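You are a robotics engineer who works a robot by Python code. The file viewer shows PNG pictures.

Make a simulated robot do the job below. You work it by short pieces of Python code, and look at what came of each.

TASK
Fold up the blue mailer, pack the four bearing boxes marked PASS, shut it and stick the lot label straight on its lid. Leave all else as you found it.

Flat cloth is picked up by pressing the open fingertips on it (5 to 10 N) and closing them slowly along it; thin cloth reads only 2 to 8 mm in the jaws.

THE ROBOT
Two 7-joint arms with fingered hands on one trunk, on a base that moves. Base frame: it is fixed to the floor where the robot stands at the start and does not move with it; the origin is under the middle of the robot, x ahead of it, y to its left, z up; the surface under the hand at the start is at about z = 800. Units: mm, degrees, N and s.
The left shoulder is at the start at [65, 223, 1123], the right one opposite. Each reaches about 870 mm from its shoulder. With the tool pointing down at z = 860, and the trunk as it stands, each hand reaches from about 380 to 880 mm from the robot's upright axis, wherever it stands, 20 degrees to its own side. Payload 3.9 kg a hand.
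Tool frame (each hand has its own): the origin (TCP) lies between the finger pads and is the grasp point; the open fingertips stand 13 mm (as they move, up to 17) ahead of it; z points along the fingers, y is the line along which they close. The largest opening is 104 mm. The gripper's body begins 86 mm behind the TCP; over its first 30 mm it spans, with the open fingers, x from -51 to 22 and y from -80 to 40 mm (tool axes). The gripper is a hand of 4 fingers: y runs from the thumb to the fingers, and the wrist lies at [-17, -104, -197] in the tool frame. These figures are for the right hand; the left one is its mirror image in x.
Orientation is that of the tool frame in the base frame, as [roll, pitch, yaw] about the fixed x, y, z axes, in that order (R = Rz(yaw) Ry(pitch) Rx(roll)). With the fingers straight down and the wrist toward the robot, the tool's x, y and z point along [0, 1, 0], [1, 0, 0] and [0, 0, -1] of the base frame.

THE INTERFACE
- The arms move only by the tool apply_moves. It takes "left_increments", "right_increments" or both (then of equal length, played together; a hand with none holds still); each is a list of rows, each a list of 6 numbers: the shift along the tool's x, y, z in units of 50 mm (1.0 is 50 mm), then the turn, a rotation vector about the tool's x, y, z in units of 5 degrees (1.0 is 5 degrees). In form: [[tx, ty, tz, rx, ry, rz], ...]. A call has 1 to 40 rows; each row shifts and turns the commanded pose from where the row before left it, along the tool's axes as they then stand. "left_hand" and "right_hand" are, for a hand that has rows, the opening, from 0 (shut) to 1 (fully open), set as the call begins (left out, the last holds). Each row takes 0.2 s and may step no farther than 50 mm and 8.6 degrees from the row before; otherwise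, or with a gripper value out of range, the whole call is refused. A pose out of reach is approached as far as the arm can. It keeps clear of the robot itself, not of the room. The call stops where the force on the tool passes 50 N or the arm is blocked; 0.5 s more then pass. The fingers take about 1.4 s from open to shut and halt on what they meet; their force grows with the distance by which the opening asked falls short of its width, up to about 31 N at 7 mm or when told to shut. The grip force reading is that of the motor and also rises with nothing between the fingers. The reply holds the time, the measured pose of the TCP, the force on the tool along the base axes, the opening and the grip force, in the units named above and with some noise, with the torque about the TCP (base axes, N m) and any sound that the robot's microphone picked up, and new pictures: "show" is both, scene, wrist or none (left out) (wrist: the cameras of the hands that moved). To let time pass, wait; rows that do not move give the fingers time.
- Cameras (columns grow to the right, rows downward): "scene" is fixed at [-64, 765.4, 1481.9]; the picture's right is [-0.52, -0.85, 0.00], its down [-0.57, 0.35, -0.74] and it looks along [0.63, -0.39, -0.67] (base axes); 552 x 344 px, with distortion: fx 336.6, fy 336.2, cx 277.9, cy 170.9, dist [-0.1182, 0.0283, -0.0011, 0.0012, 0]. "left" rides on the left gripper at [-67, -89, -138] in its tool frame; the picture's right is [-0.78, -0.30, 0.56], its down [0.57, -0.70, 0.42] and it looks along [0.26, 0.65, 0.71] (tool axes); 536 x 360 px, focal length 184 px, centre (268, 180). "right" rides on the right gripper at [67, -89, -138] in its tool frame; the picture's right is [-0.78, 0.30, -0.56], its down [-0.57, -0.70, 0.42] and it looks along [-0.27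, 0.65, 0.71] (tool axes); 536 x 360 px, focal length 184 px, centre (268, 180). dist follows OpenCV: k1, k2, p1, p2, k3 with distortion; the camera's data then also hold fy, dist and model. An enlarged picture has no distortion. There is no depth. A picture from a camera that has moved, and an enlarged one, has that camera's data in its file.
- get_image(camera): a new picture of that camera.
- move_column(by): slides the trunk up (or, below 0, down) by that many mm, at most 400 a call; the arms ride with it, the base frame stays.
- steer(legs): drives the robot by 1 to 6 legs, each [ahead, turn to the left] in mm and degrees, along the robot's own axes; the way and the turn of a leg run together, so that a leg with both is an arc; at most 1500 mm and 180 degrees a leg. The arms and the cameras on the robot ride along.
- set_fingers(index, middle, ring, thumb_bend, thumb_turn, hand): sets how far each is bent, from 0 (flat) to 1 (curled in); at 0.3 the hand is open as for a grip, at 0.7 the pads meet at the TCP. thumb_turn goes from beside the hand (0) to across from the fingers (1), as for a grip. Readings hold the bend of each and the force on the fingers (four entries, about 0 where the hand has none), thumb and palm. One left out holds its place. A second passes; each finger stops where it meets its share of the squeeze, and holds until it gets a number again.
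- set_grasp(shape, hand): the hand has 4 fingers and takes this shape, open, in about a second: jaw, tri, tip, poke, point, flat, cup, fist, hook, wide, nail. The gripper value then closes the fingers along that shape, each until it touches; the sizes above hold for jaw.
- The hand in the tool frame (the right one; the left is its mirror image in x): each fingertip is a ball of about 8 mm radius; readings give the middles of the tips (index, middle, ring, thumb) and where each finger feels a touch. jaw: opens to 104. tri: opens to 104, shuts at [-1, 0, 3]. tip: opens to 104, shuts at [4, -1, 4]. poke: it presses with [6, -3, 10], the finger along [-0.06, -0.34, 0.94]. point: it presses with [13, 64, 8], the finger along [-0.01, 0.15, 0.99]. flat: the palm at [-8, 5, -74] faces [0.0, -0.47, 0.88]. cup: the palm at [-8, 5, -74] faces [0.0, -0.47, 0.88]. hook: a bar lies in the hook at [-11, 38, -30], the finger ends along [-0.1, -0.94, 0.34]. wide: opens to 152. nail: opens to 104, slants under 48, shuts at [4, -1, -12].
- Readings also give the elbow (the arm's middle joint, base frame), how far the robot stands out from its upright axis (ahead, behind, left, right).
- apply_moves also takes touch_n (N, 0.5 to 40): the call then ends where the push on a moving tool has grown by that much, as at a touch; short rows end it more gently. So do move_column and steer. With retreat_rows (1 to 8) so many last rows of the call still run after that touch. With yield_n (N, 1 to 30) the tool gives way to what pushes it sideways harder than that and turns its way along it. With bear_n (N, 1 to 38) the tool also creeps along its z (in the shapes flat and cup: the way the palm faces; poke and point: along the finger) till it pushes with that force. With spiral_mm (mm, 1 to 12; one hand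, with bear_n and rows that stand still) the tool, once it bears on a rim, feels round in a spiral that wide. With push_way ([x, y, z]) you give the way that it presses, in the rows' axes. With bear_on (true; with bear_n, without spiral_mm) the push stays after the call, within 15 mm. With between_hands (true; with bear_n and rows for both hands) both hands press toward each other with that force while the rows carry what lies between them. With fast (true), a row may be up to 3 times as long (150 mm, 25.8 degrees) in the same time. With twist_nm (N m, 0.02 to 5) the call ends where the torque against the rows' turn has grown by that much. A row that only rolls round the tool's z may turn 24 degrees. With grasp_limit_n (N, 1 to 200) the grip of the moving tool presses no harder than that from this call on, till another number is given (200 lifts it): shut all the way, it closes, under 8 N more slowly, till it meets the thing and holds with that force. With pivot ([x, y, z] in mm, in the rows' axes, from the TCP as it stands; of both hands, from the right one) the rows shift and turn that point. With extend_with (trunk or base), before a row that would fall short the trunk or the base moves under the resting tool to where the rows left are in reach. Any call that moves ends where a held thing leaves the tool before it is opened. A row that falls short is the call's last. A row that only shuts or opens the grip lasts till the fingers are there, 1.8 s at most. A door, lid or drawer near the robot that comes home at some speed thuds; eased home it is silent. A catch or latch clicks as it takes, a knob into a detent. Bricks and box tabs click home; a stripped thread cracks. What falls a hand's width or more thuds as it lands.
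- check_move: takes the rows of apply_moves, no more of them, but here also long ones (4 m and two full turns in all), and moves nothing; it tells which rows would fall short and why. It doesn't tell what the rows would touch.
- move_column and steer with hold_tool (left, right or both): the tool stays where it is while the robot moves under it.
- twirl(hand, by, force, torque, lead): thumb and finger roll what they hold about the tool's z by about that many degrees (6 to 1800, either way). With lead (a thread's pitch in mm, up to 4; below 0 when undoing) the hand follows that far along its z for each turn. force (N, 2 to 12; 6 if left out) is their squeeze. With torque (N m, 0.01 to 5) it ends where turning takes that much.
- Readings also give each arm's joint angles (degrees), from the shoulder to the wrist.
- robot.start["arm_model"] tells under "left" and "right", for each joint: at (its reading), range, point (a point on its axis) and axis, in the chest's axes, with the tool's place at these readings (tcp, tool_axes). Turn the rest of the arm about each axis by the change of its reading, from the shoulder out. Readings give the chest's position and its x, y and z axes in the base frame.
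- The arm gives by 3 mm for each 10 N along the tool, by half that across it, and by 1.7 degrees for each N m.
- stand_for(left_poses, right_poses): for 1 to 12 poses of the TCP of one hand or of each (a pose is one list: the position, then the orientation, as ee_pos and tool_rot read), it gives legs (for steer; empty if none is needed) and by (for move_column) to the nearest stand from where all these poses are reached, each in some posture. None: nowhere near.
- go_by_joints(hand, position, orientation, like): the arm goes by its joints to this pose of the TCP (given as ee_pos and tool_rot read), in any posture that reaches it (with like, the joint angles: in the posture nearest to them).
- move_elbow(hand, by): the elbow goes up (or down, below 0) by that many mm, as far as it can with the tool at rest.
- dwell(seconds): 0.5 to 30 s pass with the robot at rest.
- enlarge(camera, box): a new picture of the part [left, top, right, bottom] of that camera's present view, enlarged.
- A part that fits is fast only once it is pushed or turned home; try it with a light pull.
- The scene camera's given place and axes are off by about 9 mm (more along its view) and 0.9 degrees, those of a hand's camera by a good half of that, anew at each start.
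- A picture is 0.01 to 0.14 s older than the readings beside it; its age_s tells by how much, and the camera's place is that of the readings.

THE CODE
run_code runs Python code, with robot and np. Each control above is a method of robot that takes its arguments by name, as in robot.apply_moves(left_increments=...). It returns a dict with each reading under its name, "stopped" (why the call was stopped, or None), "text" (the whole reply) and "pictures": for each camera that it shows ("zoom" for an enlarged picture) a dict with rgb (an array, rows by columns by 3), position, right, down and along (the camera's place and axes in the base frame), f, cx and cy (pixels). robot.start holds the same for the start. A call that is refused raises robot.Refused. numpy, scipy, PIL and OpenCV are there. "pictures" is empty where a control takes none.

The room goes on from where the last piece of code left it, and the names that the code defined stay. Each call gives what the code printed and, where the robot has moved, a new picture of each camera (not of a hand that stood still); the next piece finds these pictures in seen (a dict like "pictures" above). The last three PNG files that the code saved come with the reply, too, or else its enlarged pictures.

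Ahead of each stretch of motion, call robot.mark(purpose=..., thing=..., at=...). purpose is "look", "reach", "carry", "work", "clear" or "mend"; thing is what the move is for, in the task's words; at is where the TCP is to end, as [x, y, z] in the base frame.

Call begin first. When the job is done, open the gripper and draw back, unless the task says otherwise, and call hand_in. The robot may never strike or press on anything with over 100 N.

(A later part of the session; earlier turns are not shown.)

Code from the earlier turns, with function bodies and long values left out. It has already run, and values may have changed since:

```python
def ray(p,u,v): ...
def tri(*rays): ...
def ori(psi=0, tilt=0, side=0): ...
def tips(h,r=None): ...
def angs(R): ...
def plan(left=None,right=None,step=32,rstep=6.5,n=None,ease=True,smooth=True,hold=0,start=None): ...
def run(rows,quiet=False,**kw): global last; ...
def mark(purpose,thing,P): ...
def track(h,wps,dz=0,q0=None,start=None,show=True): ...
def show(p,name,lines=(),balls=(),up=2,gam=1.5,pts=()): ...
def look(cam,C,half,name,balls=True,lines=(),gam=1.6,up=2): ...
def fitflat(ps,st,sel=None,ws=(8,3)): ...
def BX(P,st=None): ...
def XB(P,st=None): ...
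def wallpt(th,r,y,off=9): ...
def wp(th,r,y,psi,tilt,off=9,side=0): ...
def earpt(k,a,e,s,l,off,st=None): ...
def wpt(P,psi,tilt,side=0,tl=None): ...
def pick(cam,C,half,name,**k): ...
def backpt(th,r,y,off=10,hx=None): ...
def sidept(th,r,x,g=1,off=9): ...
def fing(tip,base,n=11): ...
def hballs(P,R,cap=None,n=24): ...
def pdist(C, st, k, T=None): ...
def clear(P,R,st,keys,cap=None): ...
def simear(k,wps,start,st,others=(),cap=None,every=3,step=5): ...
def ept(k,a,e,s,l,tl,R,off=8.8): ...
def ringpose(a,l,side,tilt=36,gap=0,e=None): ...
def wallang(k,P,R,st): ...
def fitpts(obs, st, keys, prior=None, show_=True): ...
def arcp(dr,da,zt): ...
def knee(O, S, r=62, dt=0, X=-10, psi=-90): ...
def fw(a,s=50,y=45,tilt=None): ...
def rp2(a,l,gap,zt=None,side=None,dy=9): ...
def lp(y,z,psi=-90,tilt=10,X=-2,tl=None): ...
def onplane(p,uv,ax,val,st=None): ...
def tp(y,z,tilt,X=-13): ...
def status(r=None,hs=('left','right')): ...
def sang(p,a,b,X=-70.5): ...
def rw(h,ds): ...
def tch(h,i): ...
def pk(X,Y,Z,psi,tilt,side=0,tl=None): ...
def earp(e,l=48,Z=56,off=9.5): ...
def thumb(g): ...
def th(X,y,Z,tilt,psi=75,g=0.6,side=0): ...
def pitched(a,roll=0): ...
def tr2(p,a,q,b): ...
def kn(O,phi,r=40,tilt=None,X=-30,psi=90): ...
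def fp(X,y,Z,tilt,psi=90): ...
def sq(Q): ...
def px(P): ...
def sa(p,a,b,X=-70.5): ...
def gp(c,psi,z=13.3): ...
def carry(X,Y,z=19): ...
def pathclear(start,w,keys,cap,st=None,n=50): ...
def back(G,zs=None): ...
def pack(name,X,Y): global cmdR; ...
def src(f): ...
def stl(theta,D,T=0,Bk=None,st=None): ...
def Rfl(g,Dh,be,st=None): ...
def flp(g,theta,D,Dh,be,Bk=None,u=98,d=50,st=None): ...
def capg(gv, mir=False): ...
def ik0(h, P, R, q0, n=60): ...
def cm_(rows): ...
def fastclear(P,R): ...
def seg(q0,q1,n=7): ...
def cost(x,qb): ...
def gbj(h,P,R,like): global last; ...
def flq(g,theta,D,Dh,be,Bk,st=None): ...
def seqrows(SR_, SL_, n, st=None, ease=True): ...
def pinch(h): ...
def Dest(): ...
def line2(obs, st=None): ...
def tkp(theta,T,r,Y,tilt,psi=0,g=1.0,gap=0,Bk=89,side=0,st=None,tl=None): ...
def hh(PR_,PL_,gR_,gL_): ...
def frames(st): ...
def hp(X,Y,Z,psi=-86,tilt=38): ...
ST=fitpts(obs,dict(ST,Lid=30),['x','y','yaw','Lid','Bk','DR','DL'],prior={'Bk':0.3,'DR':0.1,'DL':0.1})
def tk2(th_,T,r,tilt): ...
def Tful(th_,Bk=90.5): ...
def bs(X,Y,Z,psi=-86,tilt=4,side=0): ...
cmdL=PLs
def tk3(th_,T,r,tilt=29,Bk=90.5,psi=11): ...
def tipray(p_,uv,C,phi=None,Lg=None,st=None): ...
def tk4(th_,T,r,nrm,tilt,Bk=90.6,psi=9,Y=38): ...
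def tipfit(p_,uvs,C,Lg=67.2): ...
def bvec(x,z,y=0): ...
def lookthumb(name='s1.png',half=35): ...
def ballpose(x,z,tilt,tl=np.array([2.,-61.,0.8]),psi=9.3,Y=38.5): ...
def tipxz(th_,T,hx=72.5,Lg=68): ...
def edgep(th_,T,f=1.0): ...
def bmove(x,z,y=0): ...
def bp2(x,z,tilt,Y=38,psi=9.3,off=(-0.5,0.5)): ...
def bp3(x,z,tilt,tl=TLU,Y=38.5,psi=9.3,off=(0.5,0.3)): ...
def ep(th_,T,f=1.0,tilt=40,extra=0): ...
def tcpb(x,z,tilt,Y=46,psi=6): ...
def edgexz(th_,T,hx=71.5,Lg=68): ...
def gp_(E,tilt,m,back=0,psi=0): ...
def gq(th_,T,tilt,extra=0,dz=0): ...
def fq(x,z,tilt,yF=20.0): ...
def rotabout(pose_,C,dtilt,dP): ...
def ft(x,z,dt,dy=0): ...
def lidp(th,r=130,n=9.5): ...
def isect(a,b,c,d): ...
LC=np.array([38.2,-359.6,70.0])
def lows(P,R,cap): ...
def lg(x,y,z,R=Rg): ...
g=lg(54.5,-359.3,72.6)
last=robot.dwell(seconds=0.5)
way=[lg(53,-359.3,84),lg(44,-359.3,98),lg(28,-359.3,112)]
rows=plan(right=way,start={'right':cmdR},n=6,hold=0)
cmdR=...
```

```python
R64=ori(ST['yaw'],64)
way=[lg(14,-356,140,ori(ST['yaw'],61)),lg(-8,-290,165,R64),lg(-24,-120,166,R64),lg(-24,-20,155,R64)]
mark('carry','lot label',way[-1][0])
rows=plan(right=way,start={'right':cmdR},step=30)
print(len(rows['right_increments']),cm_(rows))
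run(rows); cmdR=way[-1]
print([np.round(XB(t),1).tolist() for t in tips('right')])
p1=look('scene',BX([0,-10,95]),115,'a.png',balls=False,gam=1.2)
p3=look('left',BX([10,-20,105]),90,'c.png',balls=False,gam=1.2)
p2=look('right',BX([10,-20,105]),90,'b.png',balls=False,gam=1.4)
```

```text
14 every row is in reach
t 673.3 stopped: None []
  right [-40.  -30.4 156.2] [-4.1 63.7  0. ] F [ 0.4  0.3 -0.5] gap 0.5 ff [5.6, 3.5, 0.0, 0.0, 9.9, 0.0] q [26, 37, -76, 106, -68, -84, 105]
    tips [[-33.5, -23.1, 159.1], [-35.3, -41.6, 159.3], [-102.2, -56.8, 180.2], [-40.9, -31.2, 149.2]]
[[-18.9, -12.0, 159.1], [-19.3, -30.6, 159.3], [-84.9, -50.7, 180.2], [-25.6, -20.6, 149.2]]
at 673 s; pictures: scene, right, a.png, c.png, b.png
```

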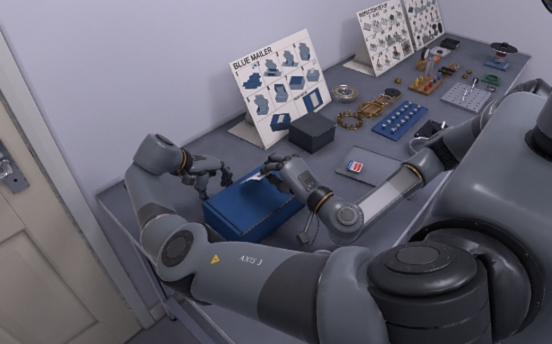

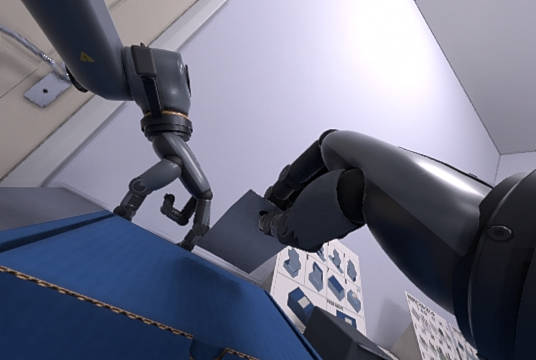

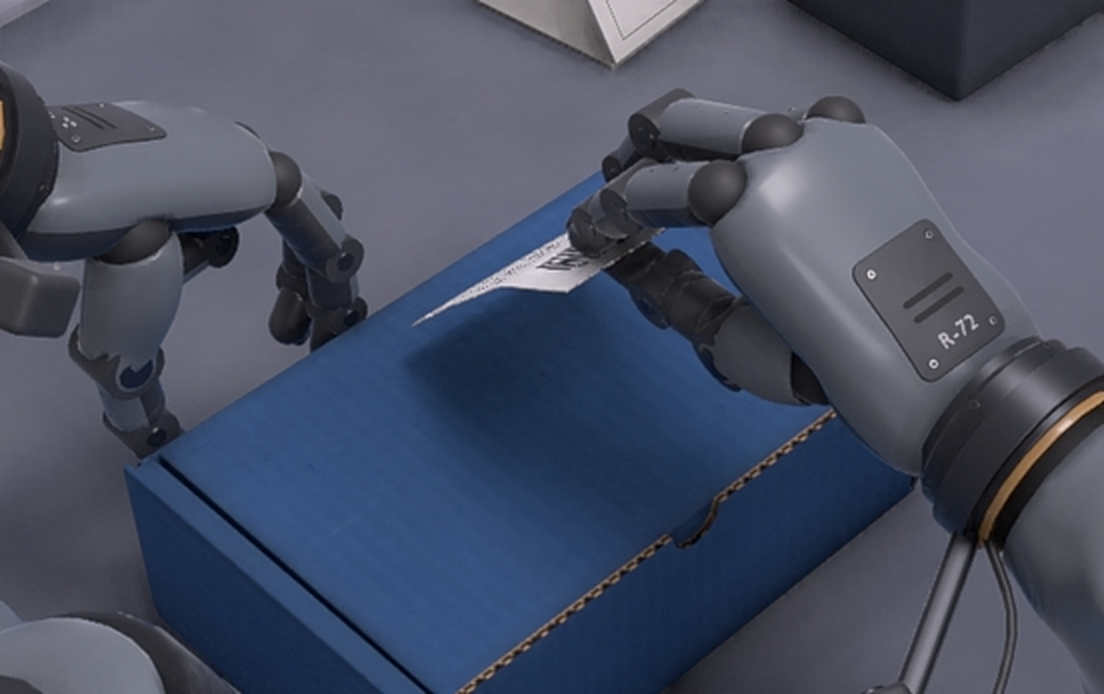

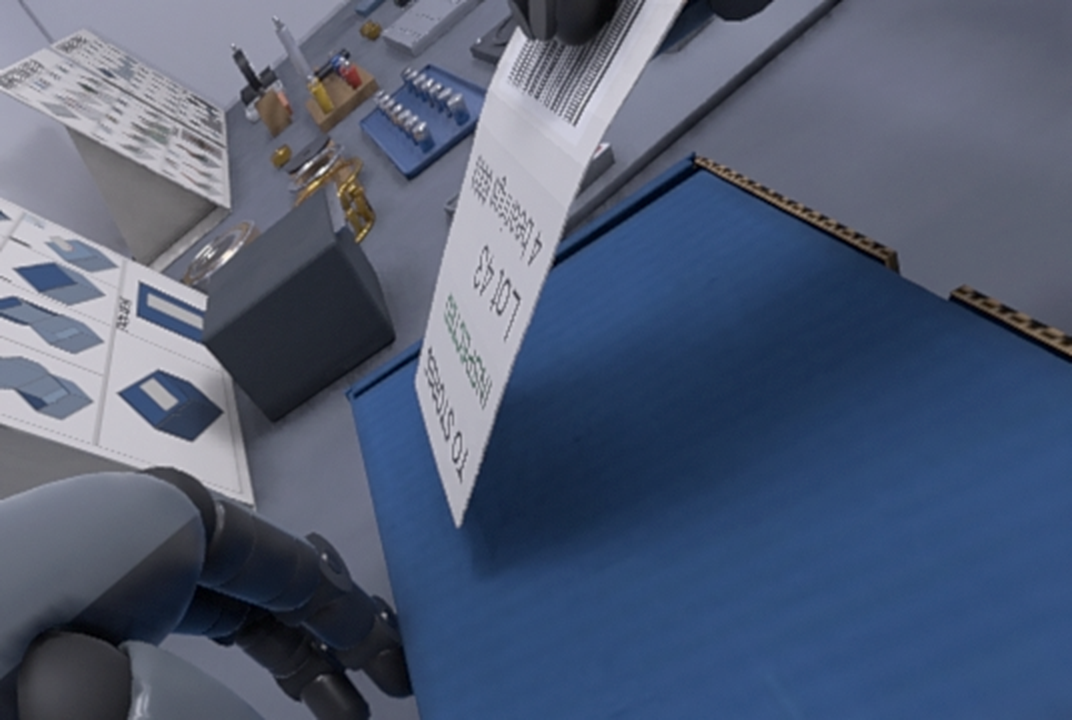

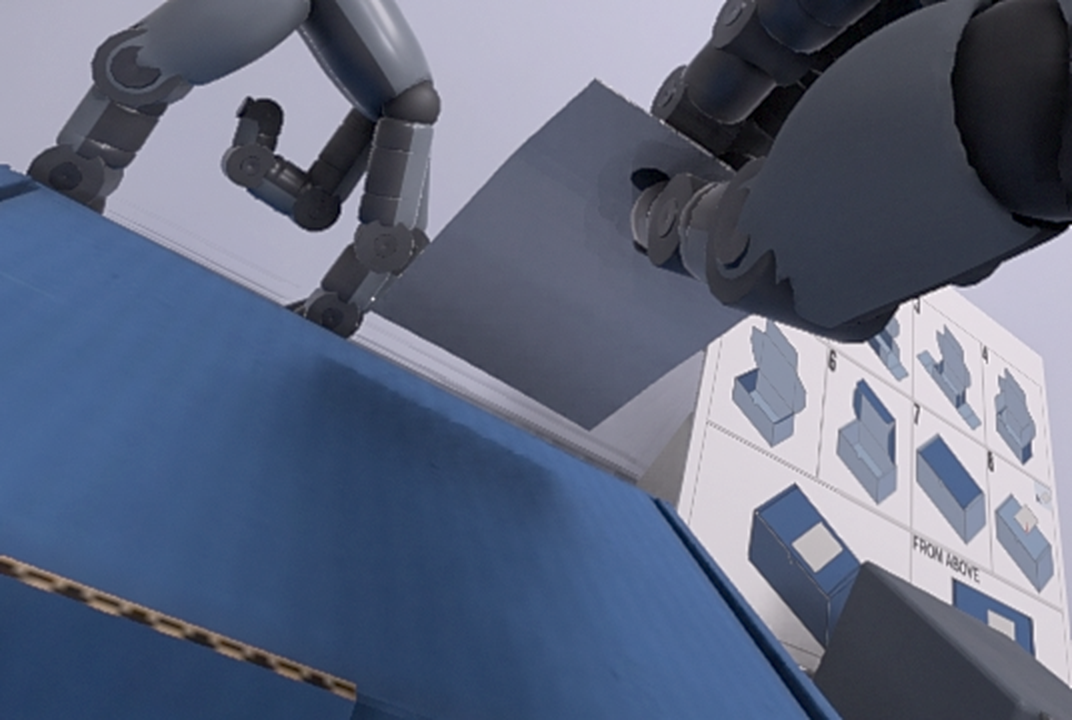

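```python
def tr3(*obs):
    X_,res=tri(*[ray(p,a[0]/2,a[1]/2) for p,a in obs]); print(np.round(XB(X_),1),np.round(res,1)); return XB(X_)
print('FL');tr3((p1,(414,324)),(p3,(458,527)),(p2,(367,308)));tr3((p3,(458,527)),(p2,(367,308)))
print('FR');tr3((p3,(415,383)),(p2,(587,430)))
print('NL');tr3((p1,(567,292)),(p2,(596,79)))
print('JL');tr3((p1,(500,285)),(p3,(585,165)),(p2,(505,163)))
print('box BR');tr3((p3,(348,394)),(p2,(657,497)))
print('notch L');tr3((p1,(672,538)),(p3,(958,289)),(p2,(355,686)))
print('notch R');tr3((p1,(718,499)),(p3,(893,254)))
def bx(p,name,extra=()):
    L=[[BX(c) for c in [(74,116.5,74),(74,-116.5,74),(-74.5,-116.5,74),(-74.5,116.5,74),(74,116.5,74)]],[BX(c) for c in [(57,18.3,74),(57,-57.7,74),(-57,-57.7,72.5),(-57,18.3,72.5),(57,18.3,74)]]]
    show(p,name,lines=[np.array(l) for l in L]+list(extra),gam=1.3,up=2)
bx(p1,'a.png');bx(p2,'b.png');bx(p3,'c.png')
```

```text
FL
[46.9 15.9 89.9] [2.2 1.7 1.7]
[48.2 16.8 90.3] [1. 1.]
FR
[ 47.4 -59.2  89.2] [0.4 0.4]
NL
[-39.5  17.2 163.3] [0.3 0.3]
JL
[ -4.7  16.  142.9] [0.8 2.3 1.7]
box BR
[  78.5 -109.9   74.5] [0.4 0.4]
notch L
[-73.2   7.   72.3] [1.6 0.9 1.3]
notch R
[-72.7 -16.   71.9] [0.3 0.3]
at 673 s; pictures: a.png, b.png, c.png
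```

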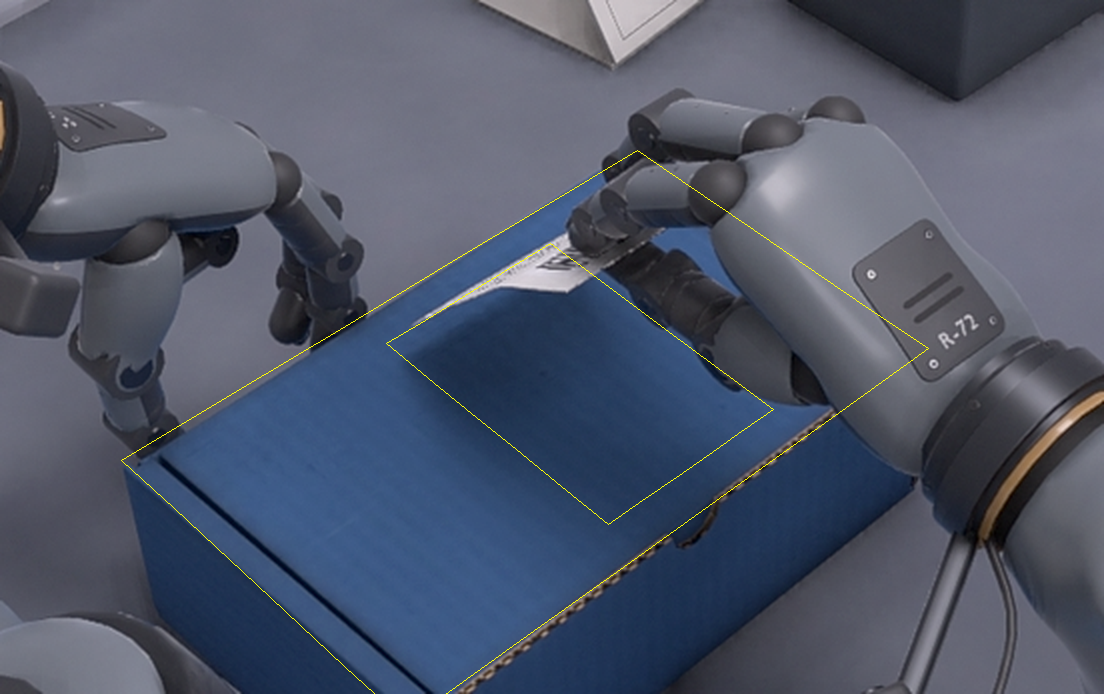

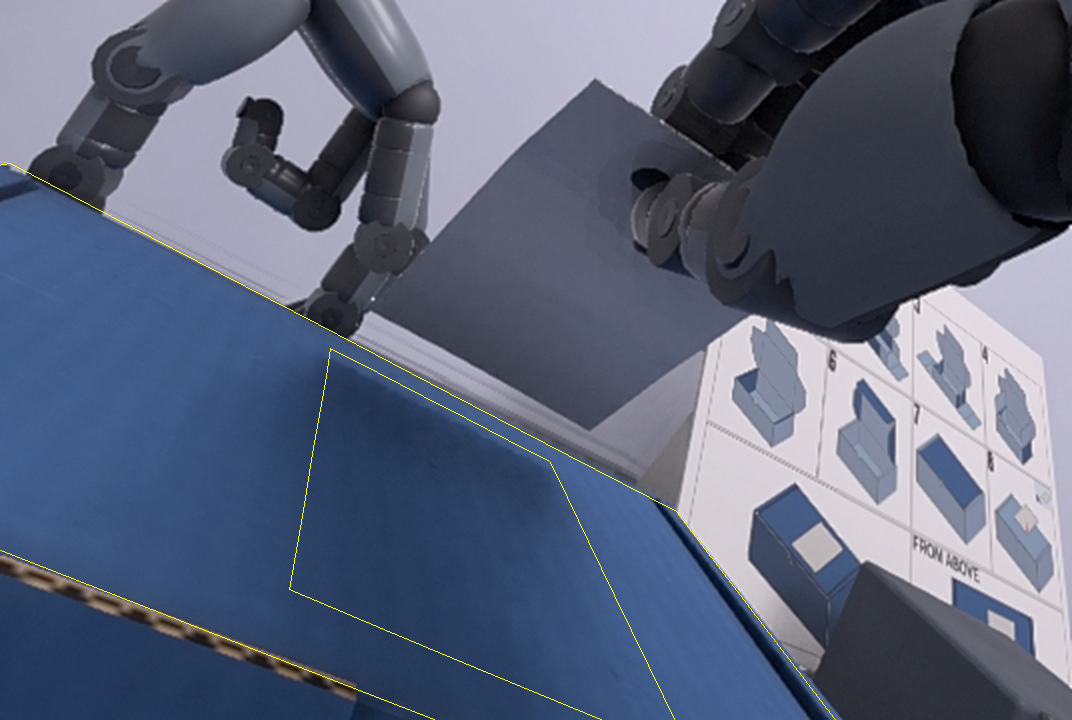

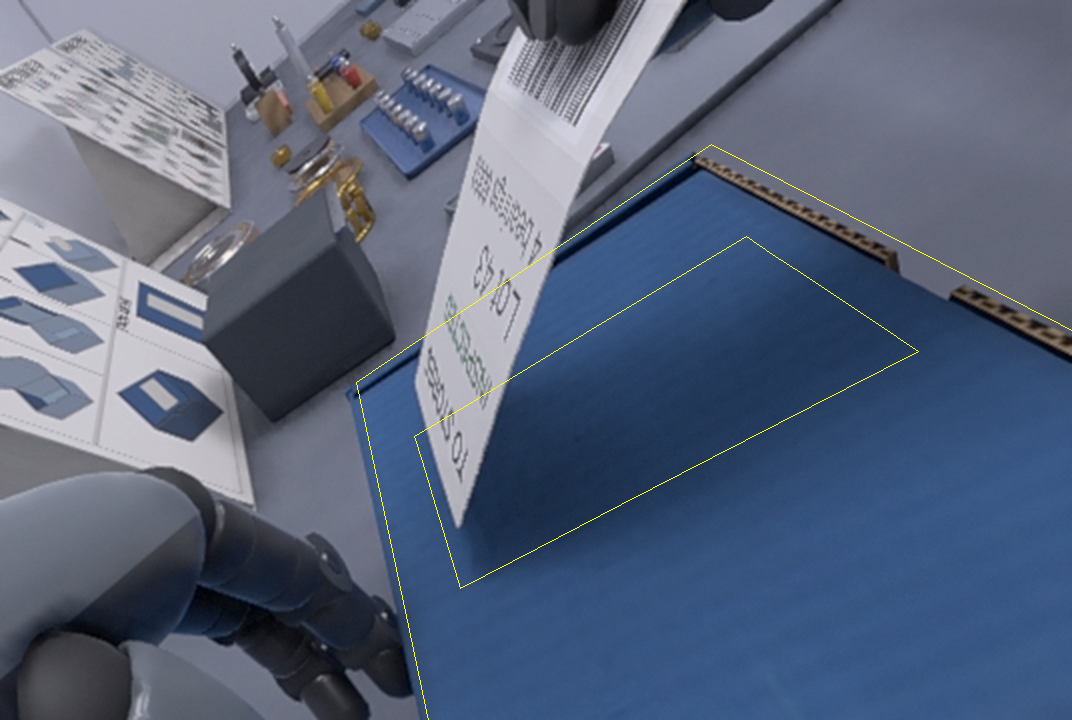

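```python
pp=look('scene',BX([-20,0,60]),130,None)
cs=[onplane(pp,uv,2,73.5) for uv in[(155,347),(605,64),(870,236),(422,571)]]
print(np.round(cs,1), np.round(np.mean(cs,0),1))
for a,b in[(0,1),(3,2)]: d=cs[a]-cs[b]; print('edge yaw',np.degrees(np.arctan2(-d[0],d[1])))
for a,b in[(0,3),(1,2)]: d=cs[a]-cs[b]; print('side yaw',np.degrees(np.arctan2(d[1],d[0])))
for uv,z in[((414,324),90),((500,285),142.9),((567,292),163.3)]: print(np.round(onplane(p1,uv,2,z),1))
# left camera: front wall and back edge of the lid
a=onplane(p3,(697,160),2,72.5);b=onplane(p3,(1071,345),2,72.5);print(np.round(a,1),np.round(b,1),np.degrees(np.arctan2(-(b-a)[0],(b-a)[1])))
a=onplane(p3,(354,410),2,72.5);b=onplane(p3,(419,718),2,72.5);print(np.round(a,1),np.round(b,1),np.degrees(np.arctan2(-(b-a)[0],(b-a)[1])))
a=onplane(p3,(415,383),2,89.7);b=onplane(p3,(458,527),2,89.7);print(np.round(a,1),np.round(b,1),np.degrees(np.arctan2(-(b-a)[0],(b-a)[1])))
```

```text
[[  71.1  117.6   73.5]
 [  76.7 -115.9   73.5]
 [ -72.5 -119.5   73.5]
 [ -77.2  111.5   73.5]] [-0.5 -1.6 73.5]
edge yaw 1.3802678707084457
edge yaw 1.1824776108749335
side yaw 2.3341699939328193
side yaw 1.370423572067138
[44.6 15.  90. ]
[ -5.7  16.6 142.9]
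[-39.5  17.6 163.3]
[ -68.8 -115.9   72.5] [-73.2  36.2  72.5] 1.6517181581732219
[  78.2 -100.6   72.5] [76.8 50.1 72.5] 0.5313934489636796
[ 47.4 -59.3  89.7] [48.6 14.6 89.7] -0.9541665688226776
at 673 s; pictures: 1819_zoom.png
```

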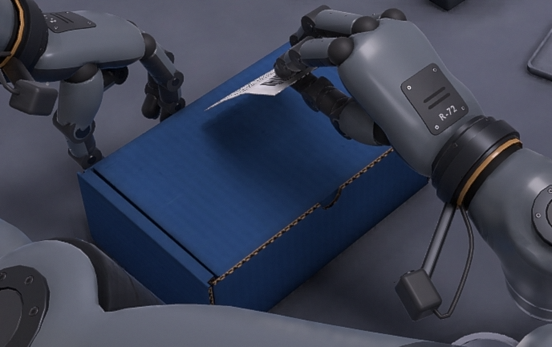

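```python
RL=ori(ST['yaw']+2.0,64)
def lay(z,far=59.0):
    return far-18.4-np.sqrt(74.4**2-(z-1-10.7-72.5)**2)-1.5
zs=[137,130,122,116,111]
print([round(lay(z),1) for z in zs])
way=[lg(-15,-21.5,146,RL)]+[lg(min(lay(z),-13.2),-22-(137-z)*0.02,z,RL) for z in zs]
mark('carry','lot label',way[-1][0])
rows=plan(right=way,start={'right':cmdR},n=12,hold=1)
print(cm_(rows))
run(rows); cmdR=way[-1]
print([np.round(XB(t),1).tolist() for t in tips('right')])
p1=look('scene',BX([0,-10,75]),115,'a.png',balls=False,gam=1.2)
p3=look('left',BX([10,-20,85]),90,'c.png',balls=False,gam=1.2)
p2=look('right',BX([10,-20,85]),90,'b.png',balls=False,gam=1.4)
```

```text
[np.float64(-13.3), np.float64(-19.5), np.float64(-25.0), np.float64(-28.2), np.float64(-30.3)]
every row is in reach
t 676.1 stopped: None []
  right [-49.2 -31.6 113.2] [-2.  63.8  0. ] F [ 0.9 -0.2  0. ] gap 0.5 ff [5.7, 3.6, 0.0, 0.0, 9.9, 0.1] q [24, 37, -78, 101, -72, -82, 112]
    tips [[-43.0, -24.0, 116.1], [-44.1, -42.6, 116.3], [-110.5, -60.3, 137.1], [-50.1, -32.4, 106.2]]
[[-28.3, -13.7, 116.1], [-28.0, -32.3, 116.3], [-92.9, -54.7, 137.1], [-34.7, -22.5, 106.2]]
at 676 s; pictures: scene, right, a.png, c.png, b.png
```

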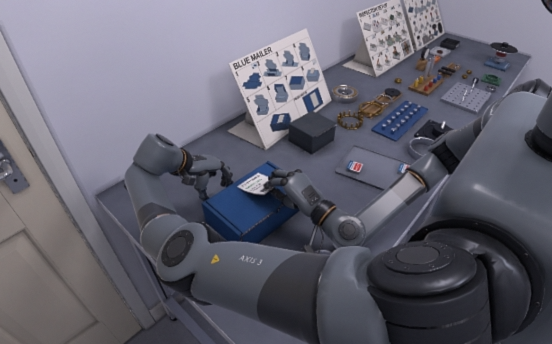

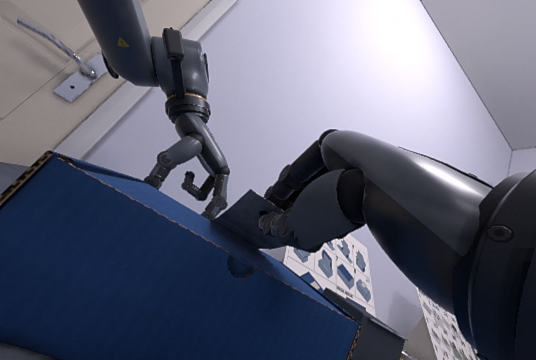

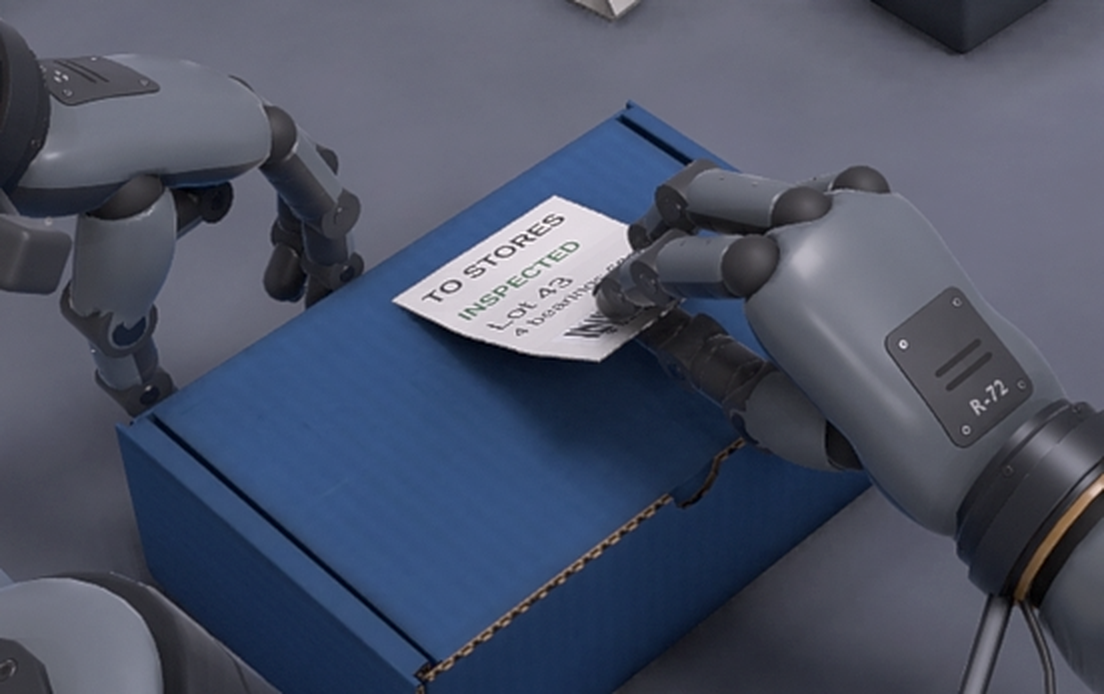

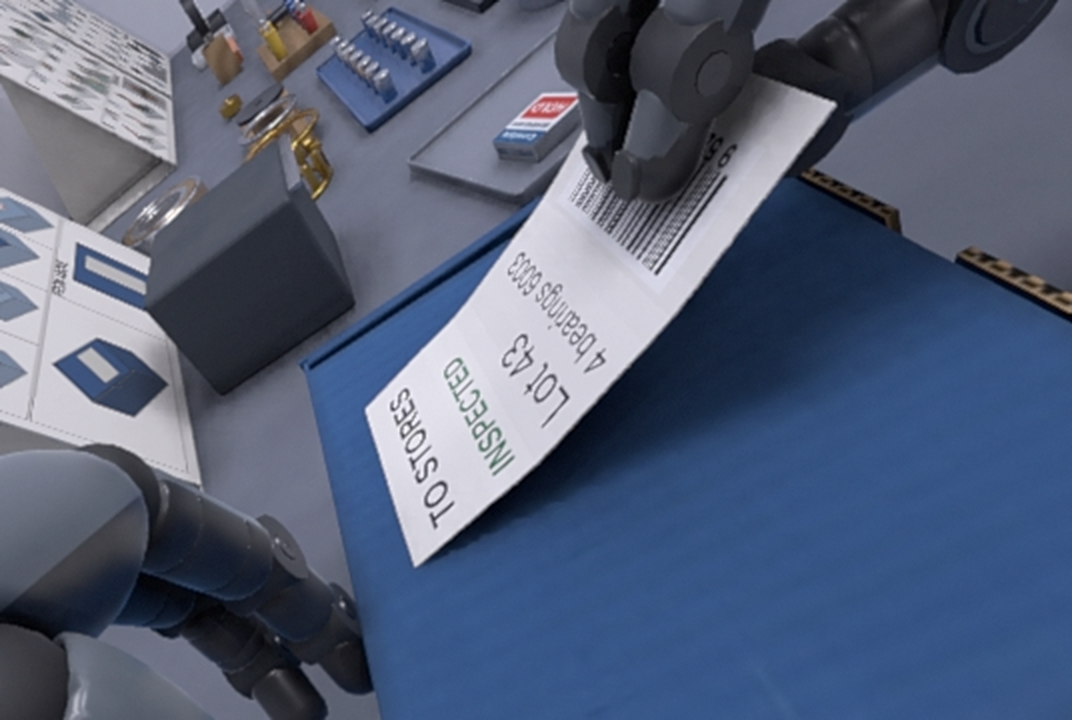

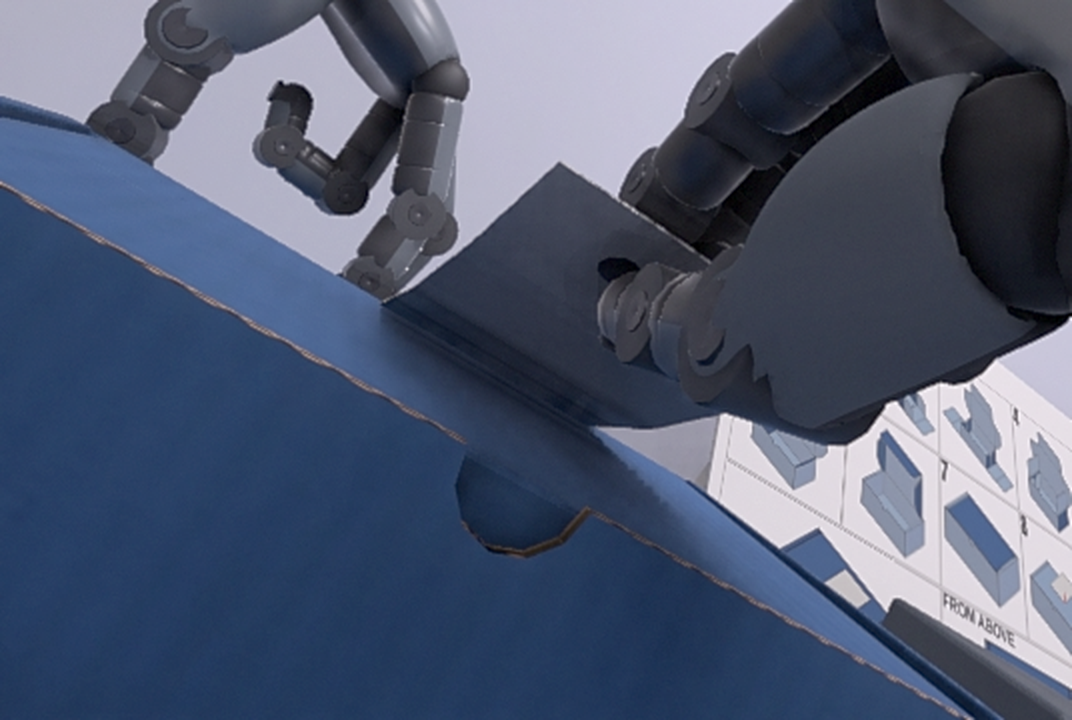

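```python
def yawY(p,a,b,z=72.8):
    A=onplane(p,a,2,z);Bq=onplane(p,b,2,z); d=Bq-A; print(np.round(A,1),np.round(Bq,1),'len',round(np.linalg.norm(d),1),'yaw',round(np.degrees(np.arctan2(-d[0],d[1])),2))
yawY(p1,(555,195),(392,300)); yawY(p1,(620,112),(152,412)); yawY(p1,(745,440),(428,672))
yawY(p3,(365,410),(416,567)); yawY(p3,(309,385),(380,718))
print(angs(cmdL[1]),np.round(XB(cmdL[0]),1))
def lpz(x,y,z,R): return (BX([x,y,z])-R@np.array([0,0,3.3]),R)
for psi,tilt,side in[(-93,0,0),(-93,0,-8),(-80,0,0)]:
    R=ori(psi,tilt,side)
    for x in(44,5,-45):
        g=lpz(x,-21,81,R); print(psi,side,x,'hh',hh(cmdR,g,0.0,0.33),end=' '); track('left',[lpz(95,50,100,cmdL[1]),lpz(x,-21,100,R),g],start=cmdL)
```

```text
[ 58.1 -61.4  72.8] [56.1 15.2 72.8] len 76.6 yaw 1.5
[  76.2 -109.9   72.8] [ 69.1 105.3  72.8] len 215.3 yaw 1.9
[-73.8 -26.7  72.8] [-75.2 107.5  72.8] len 134.2 yaw 0.58
[ 60.5 -63.4  72.8] [58.7 13.  72.8] len 76.3 yaw 1.3
[ 78.4 -98.3  72.8] [76.7 50.7 72.8] len 149.1 yaw 0.67
[-86.6   4.5  -5. ] [86.1 60.7 70.3]
-93 0 44 hh (46, 'm0', 'i6') left end q [63, 29, -65, 56, -74, 62, 112] worst margin 37 err 0.0 elbow [-206.  290.  317.]
-93 0 5 hh (14, 'm0', 'i5') left end q [61, 35, -67, 69, -75, 58, 119] worst margin 37 err 0.0 elbow [-216.  323.  318.]
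-93 0 -45 hh (-16, 'r7', 'ik6') left end q [60, 42, -70, 83, -77, 53, 126] worst margin 37 err 0.0 elbow [-228.  355.  326.]
-93 -8 44 hh (50, 'm0', 'i4') left end q [66, 24, -65, 45, -69, 69, 110] worst margin 36 err 0.0 elbow [-199.  261.  319.]
-93 -8 5 hh (16, 'm0', 'i5') left end q [63, 31, -67, 60, -70, 65, 117] worst margin 37 err 0.0 elbow [-209.  301.  317.]
-93 -8 -45 hh (-9, 'r7', 'ik5') left end q [61, 39, -71, 76, -70, 59, 124] worst margin 37 err 0.0 elbow [-220.  338.  323.]
-80 0 44 hh (47, 'i0', 't25') left end q [63, 33, -66, 65, -79, 53, 130] worst margin 37 err 0.0 elbow [-211.  312.  320.]
-80 0 5 hh (20, 'm0', 'i5') left end q [61, 39, -69, 76, -81, 50, 136] worst margin 35 err 0.0 elbow [-220.  340.  326.]
-80 0 -45 hh (-12, 'r7', 'ik6') left end q [61, 46, -72, 89, -84, 46, 145] worst margin 26 err 0.0 elbow [-231.  368.  338.]
at 676 s; pictures: none, as the robot has not moved
```

```python
RP=ori(-93,0,-3)
way=[(cmdL[0]+bvec(7,10),cmdL[1]),lpz(88,42,100,ori(-89,2,-4)),lpz(58,-12,100,RP),lpz(47,-23,92,RP)]
print(pathclear(cmdL,way,['Bk','Lid','OL'],capg(0.42,True)))
mark('reach','lot label',way[-1][0])
rows=plan(left=way,start={'left':cmdL},step=22)
print(len(rows['left_increments']),cm_(rows))
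run(rows,left_hand=0.35); cmdL=way[-1]
print([np.round(XB(t),1).tolist() for t in tips('left')])
p3=look('left',BX([30,-20,80]),70,'c.png',balls=False,gam=1.2)
p2=look('right',BX([30,-20,85]),70,'b.png',balls=False,gam=1.4)
```

```text
{'Bk': (-1.0, 't8', 0), 'Lid': (-1.0, 't8', 0), 'OL': (6.2, 't18', 0)}
7 every row is in reach
t 677.9 stopped: None []
  left [ 34.4 -40.2  88.3] [-93.2  -0.9  -3.3] F [-0.1 -0.8  0.7] gap 34.7 ff [0.3, 0.1, 0.0, 0.0, 0.2, 0.0] q [62, 24, -57, 50, -80, 69, 112]
    tips [[23.2, -65.5, 84.3], [44.1, -65.9, 83.0], [67.9, -35.4, 140.7], [35.7, -15.0, 85.2]]
[[40.8, -50.2, 84.3], [61.6, -49.0, 83.0], [83.2, -16.9, 140.7], [49.5, 1.2, 85.2]]
at 678 s; pictures: scene, left, c.png, b.png
```

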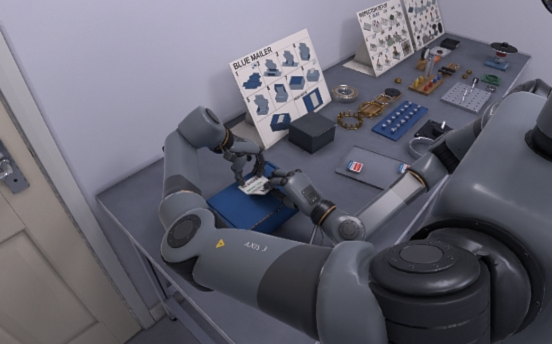

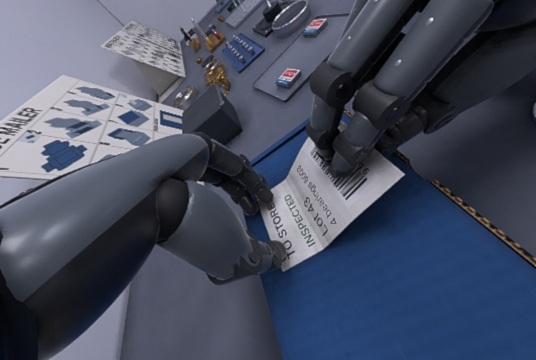

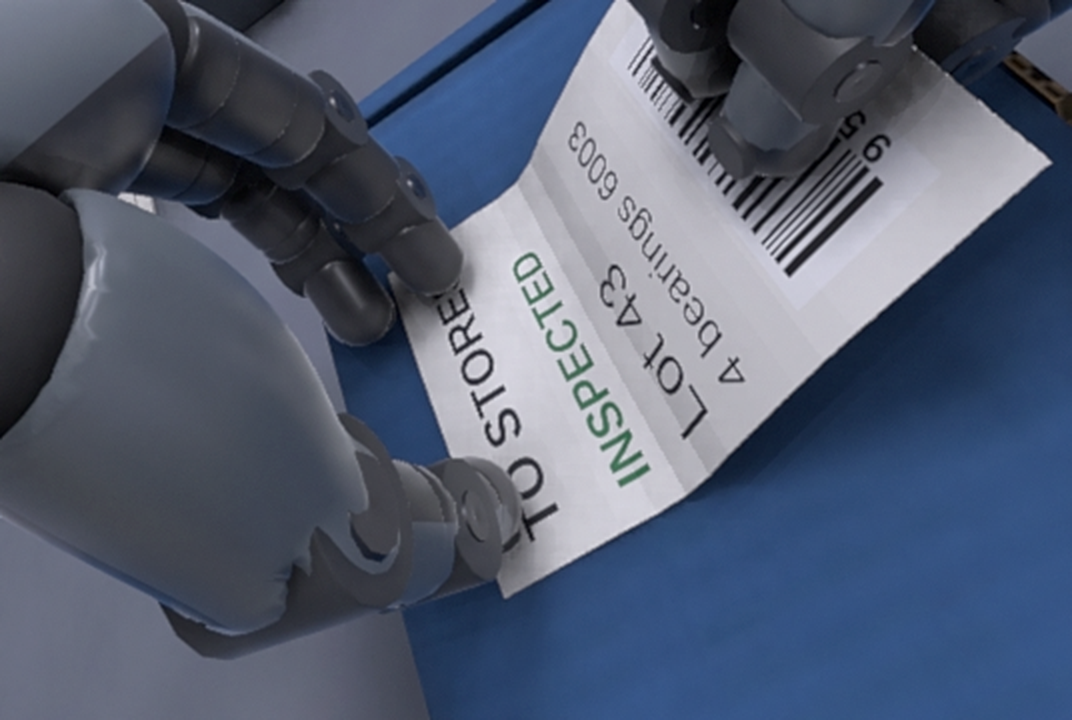

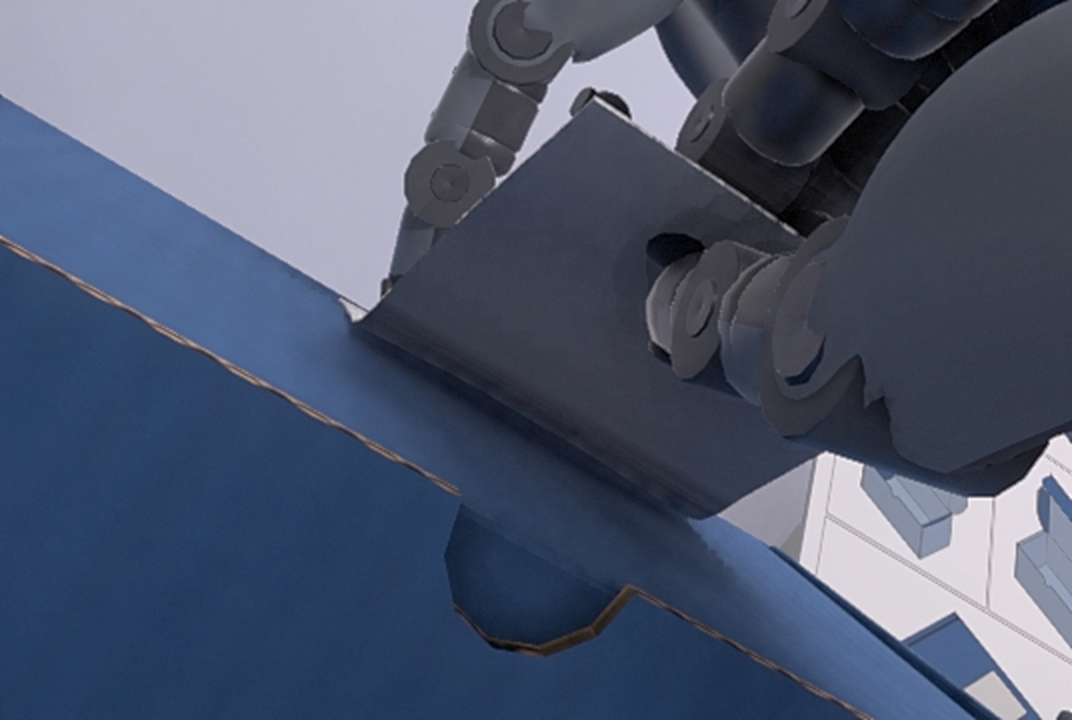

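```python
yawY(p3,(388,275),(505,598)); yawY(p3,(520,180),(690,492)); yawY(p3,(333,358),(431,718))
p1=look('scene',BX([10,-20,75]),90,'a.png',balls=False,gam=1.2)
print(last['left_touch'],last['left_fingertips'])
```

```text
[ 57.5 -62.7  72.8] [55.5 14.2 72.8] len 76.9 yaw 1.49
[ 18.  -65.1  72.8] [16.1 12.6 72.8] len 77.7 yaw 1.38
[ 77.9 -50.7  72.8] [76.7 26.4 72.8] len 77.1 yaw 0.92
[[-9.7, 27.2, 13.3], None, None, None] [[-9.5, 26.0, 4.1], [11.4, 25.2, 4.2], [30.1, -7.5, -54.1], [0.0, -25.2, 3.5]]
at 678 s; pictures: a.png
```

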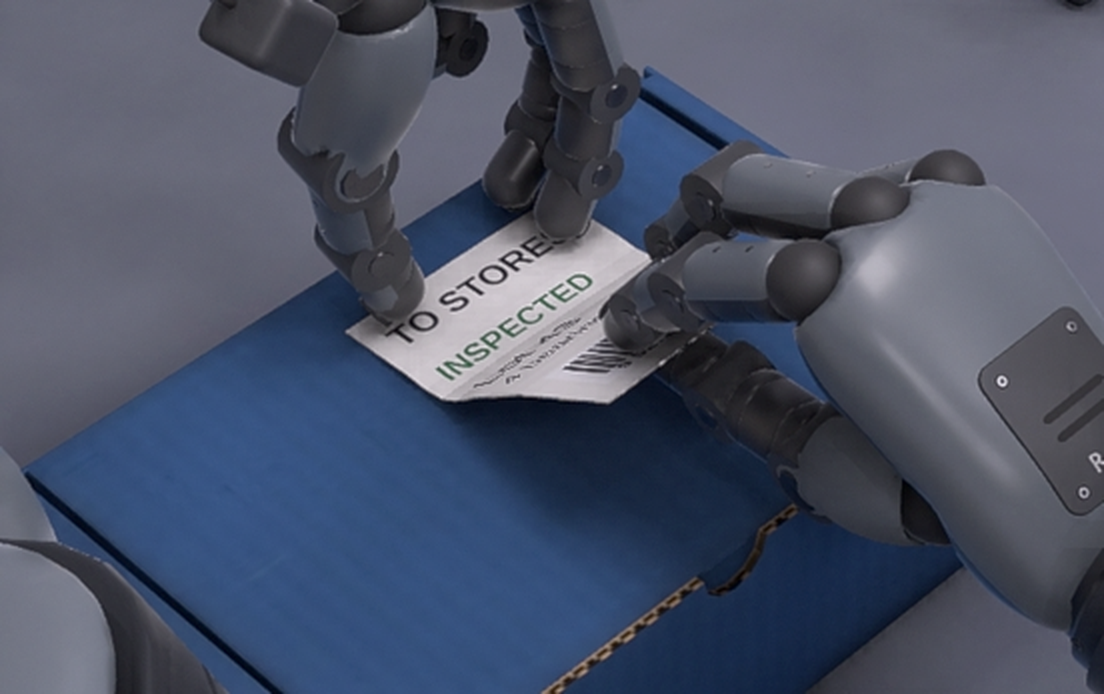

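```python
RP=ori(-93,1.7,2.5)
g=lpz(47,-23,91,RP)
mark('work','lot label',g[0])
rows=plan(left=[g],start={'left':cmdL},n=2,hold=6)
run(rows,bear_n=5,bear_on=True)
print([np.round(XB(t),1).tolist() for t in tips('left')],last['left_touch']); status(hs=['right'])
p3=look('left',BX([30,-20,80]),70,'c.png',balls=False,gam=1.2)
p1=look('scene',BX([10,-20,75]),90,'a.png',balls=False,gam=1.2)
```

```text
t 679.7 stopped: None ['left_still pressing with: 5']
  left [ 33.  -40.1  88.4] [-93.1   0.8   2.5] F [-0.8 -0.9  5.7] gap 36.4 ff [0.9, 0.0, 0.0, 0.1, 4.3, 0.0] q [60, 27, -56, 57, -82, 63, 113]
    tips [[22.2, -65.6, 84.2], [43.1, -66.0, 85.0], [61.1, -33.4, 143.6], [34.5, -13.0, 85.8]]
[[39.8, -50.3, 84.2], [60.7, -49.2, 85.0], [76.2, -15.4, 143.6], [48.2, 3.0, 85.8]] [[-13.8, 27.1, 13.1], None, None, [-4.0, -30.4, 13.7]]
t 679.7 stopped: None ['left_still pressing with: 5']
  right [-48.9 -31.8 113.3] [-2.2 63.7 -0.1] F [ 1.7 -0.8 -1.2] gap 0.5 ff [5.5, 3.2, 0.0, 0.0, 9.0, 0.1] q [24, 37, -78, 101, -72, -82, 112]
    tips [[-44.5, -24.6, 116.0], [-43.9, -42.8, 116.4], [-110.3, -60.2, 137.4], [-49.8, -32.6, 106.3]]
at 680 s; pictures: scene, left, c.png, a.png
```

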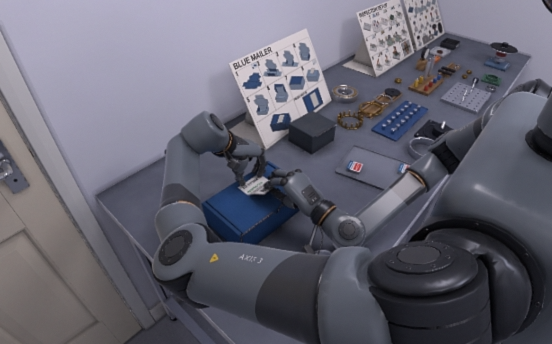

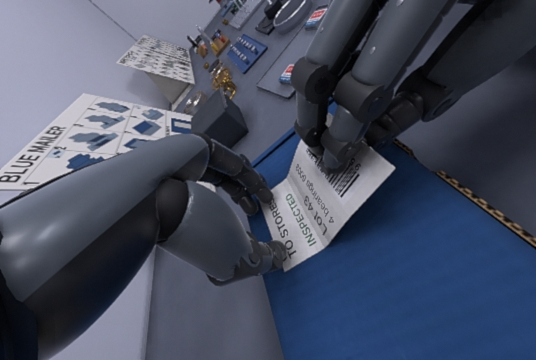

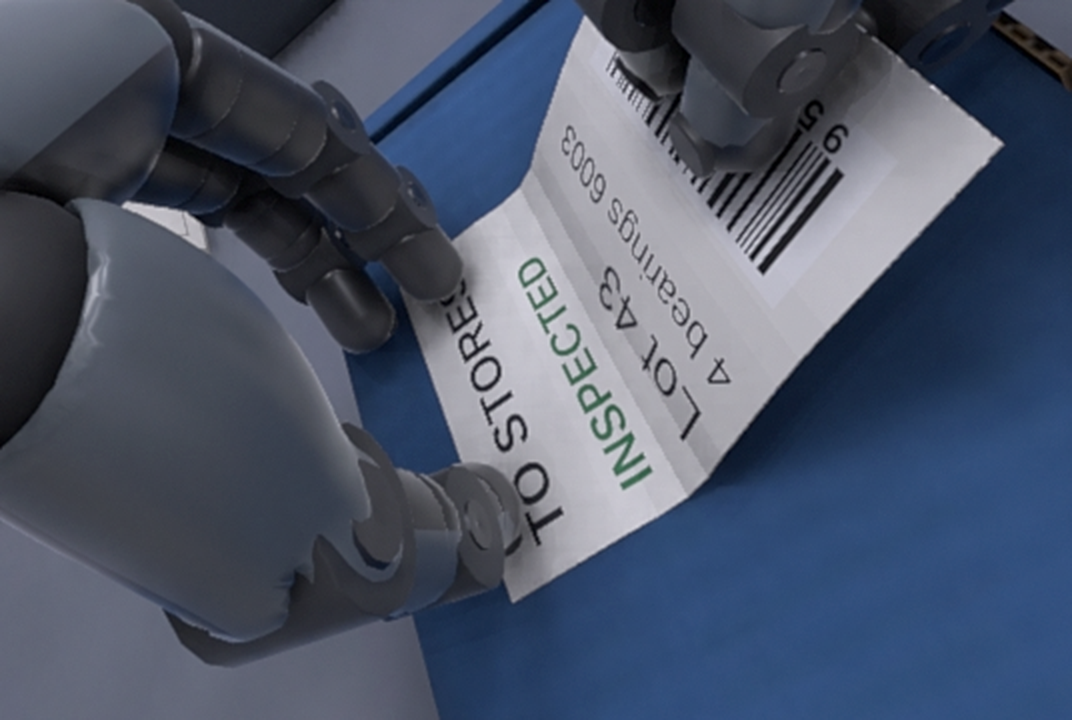

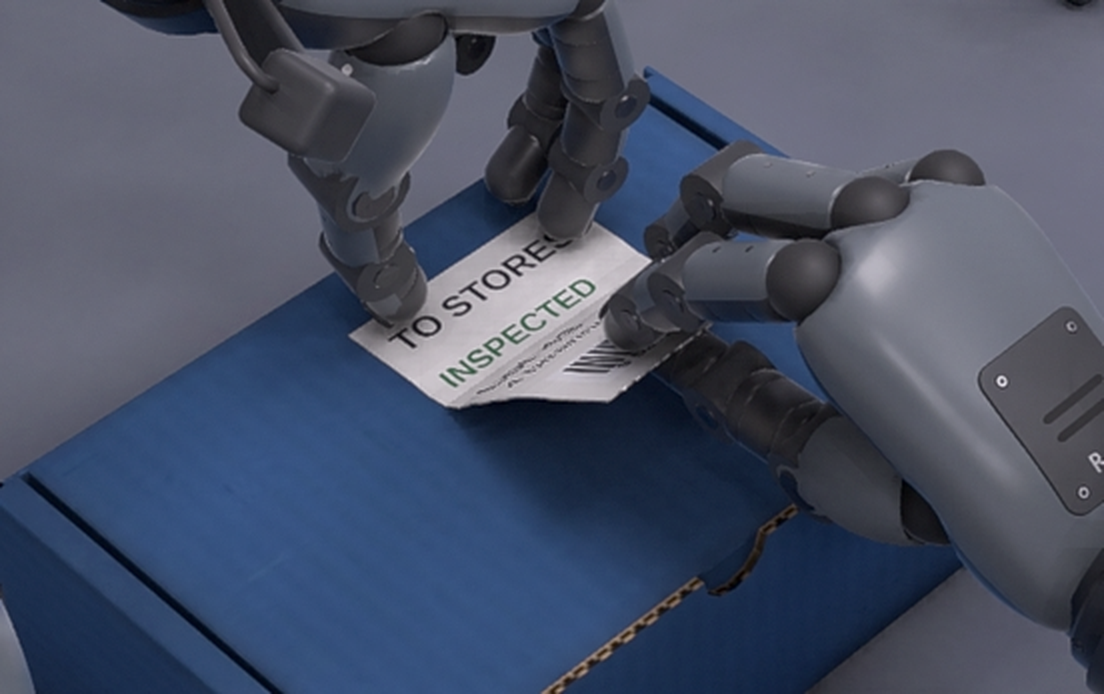

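```python
way=[lg(-45,-22.5,114,RL),lg(-80,-24,118,ori(ST['yaw']+2,62)),lg(-130,-50,130,ori(ST['yaw']+2,56))]
mark('clear','lot label',way[-1][0])
rows=plan(right=way,start={'right':cmdR},n=7)
rows['right_increments']=[[0.]*6]*3+rows['right_increments']
run(rows,right_hand=0.17,grasp_limit_n=200); cmdR=way[-1]
status(hs=['left'])
p3=look('left',BX([0,-20,75]),85,'c.png',balls=False,gam=1.2)
p1=look('scene',BX([0,-10,70]),110,'a.png',balls=False,gam=1.2)
p2=look('right',BX([0,-20,75]),80,'b.png',balls=False,gam=1.4)
```

```text
t 683.0 stopped: None ['left_still pressing with: 5']
  right [-151.   -51.3  133.9] [-1.9 55.9 -0.1] F [-0.   0.6 -0.1] gap 21.0 ff [0.1, 0.1, 0.0, 0.0, 0.3, 0.1] q [16, 45, -84, 121, -73, -88, 102]
    tips [[-138.8, -43.5, 145.2], [-138.6, -63.5, 145.4], [-201.5, -79.5, 158.2], [-159.4, -52.3, 117.1]]
t 683.0 stopped: None ['left_still pressing with: 5']
  left [ 34.4 -40.5  87.7] [-93.    0.7   2.6] F [0.5 0.9 4.9] gap 36.4 ff [0.0, 0.0, 0.0, 0.0, 4.3, 0.1] q [60, 27, -57, 57, -82, 63, 112]
    tips [[23.7, -66.0, 83.5], [44.6, -66.3, 84.3], [62.4, -33.8, 143.0], [36.5, -12.5, 83.8]]
at 683 s; pictures: scene, right, c.png, a.png, b.png
```

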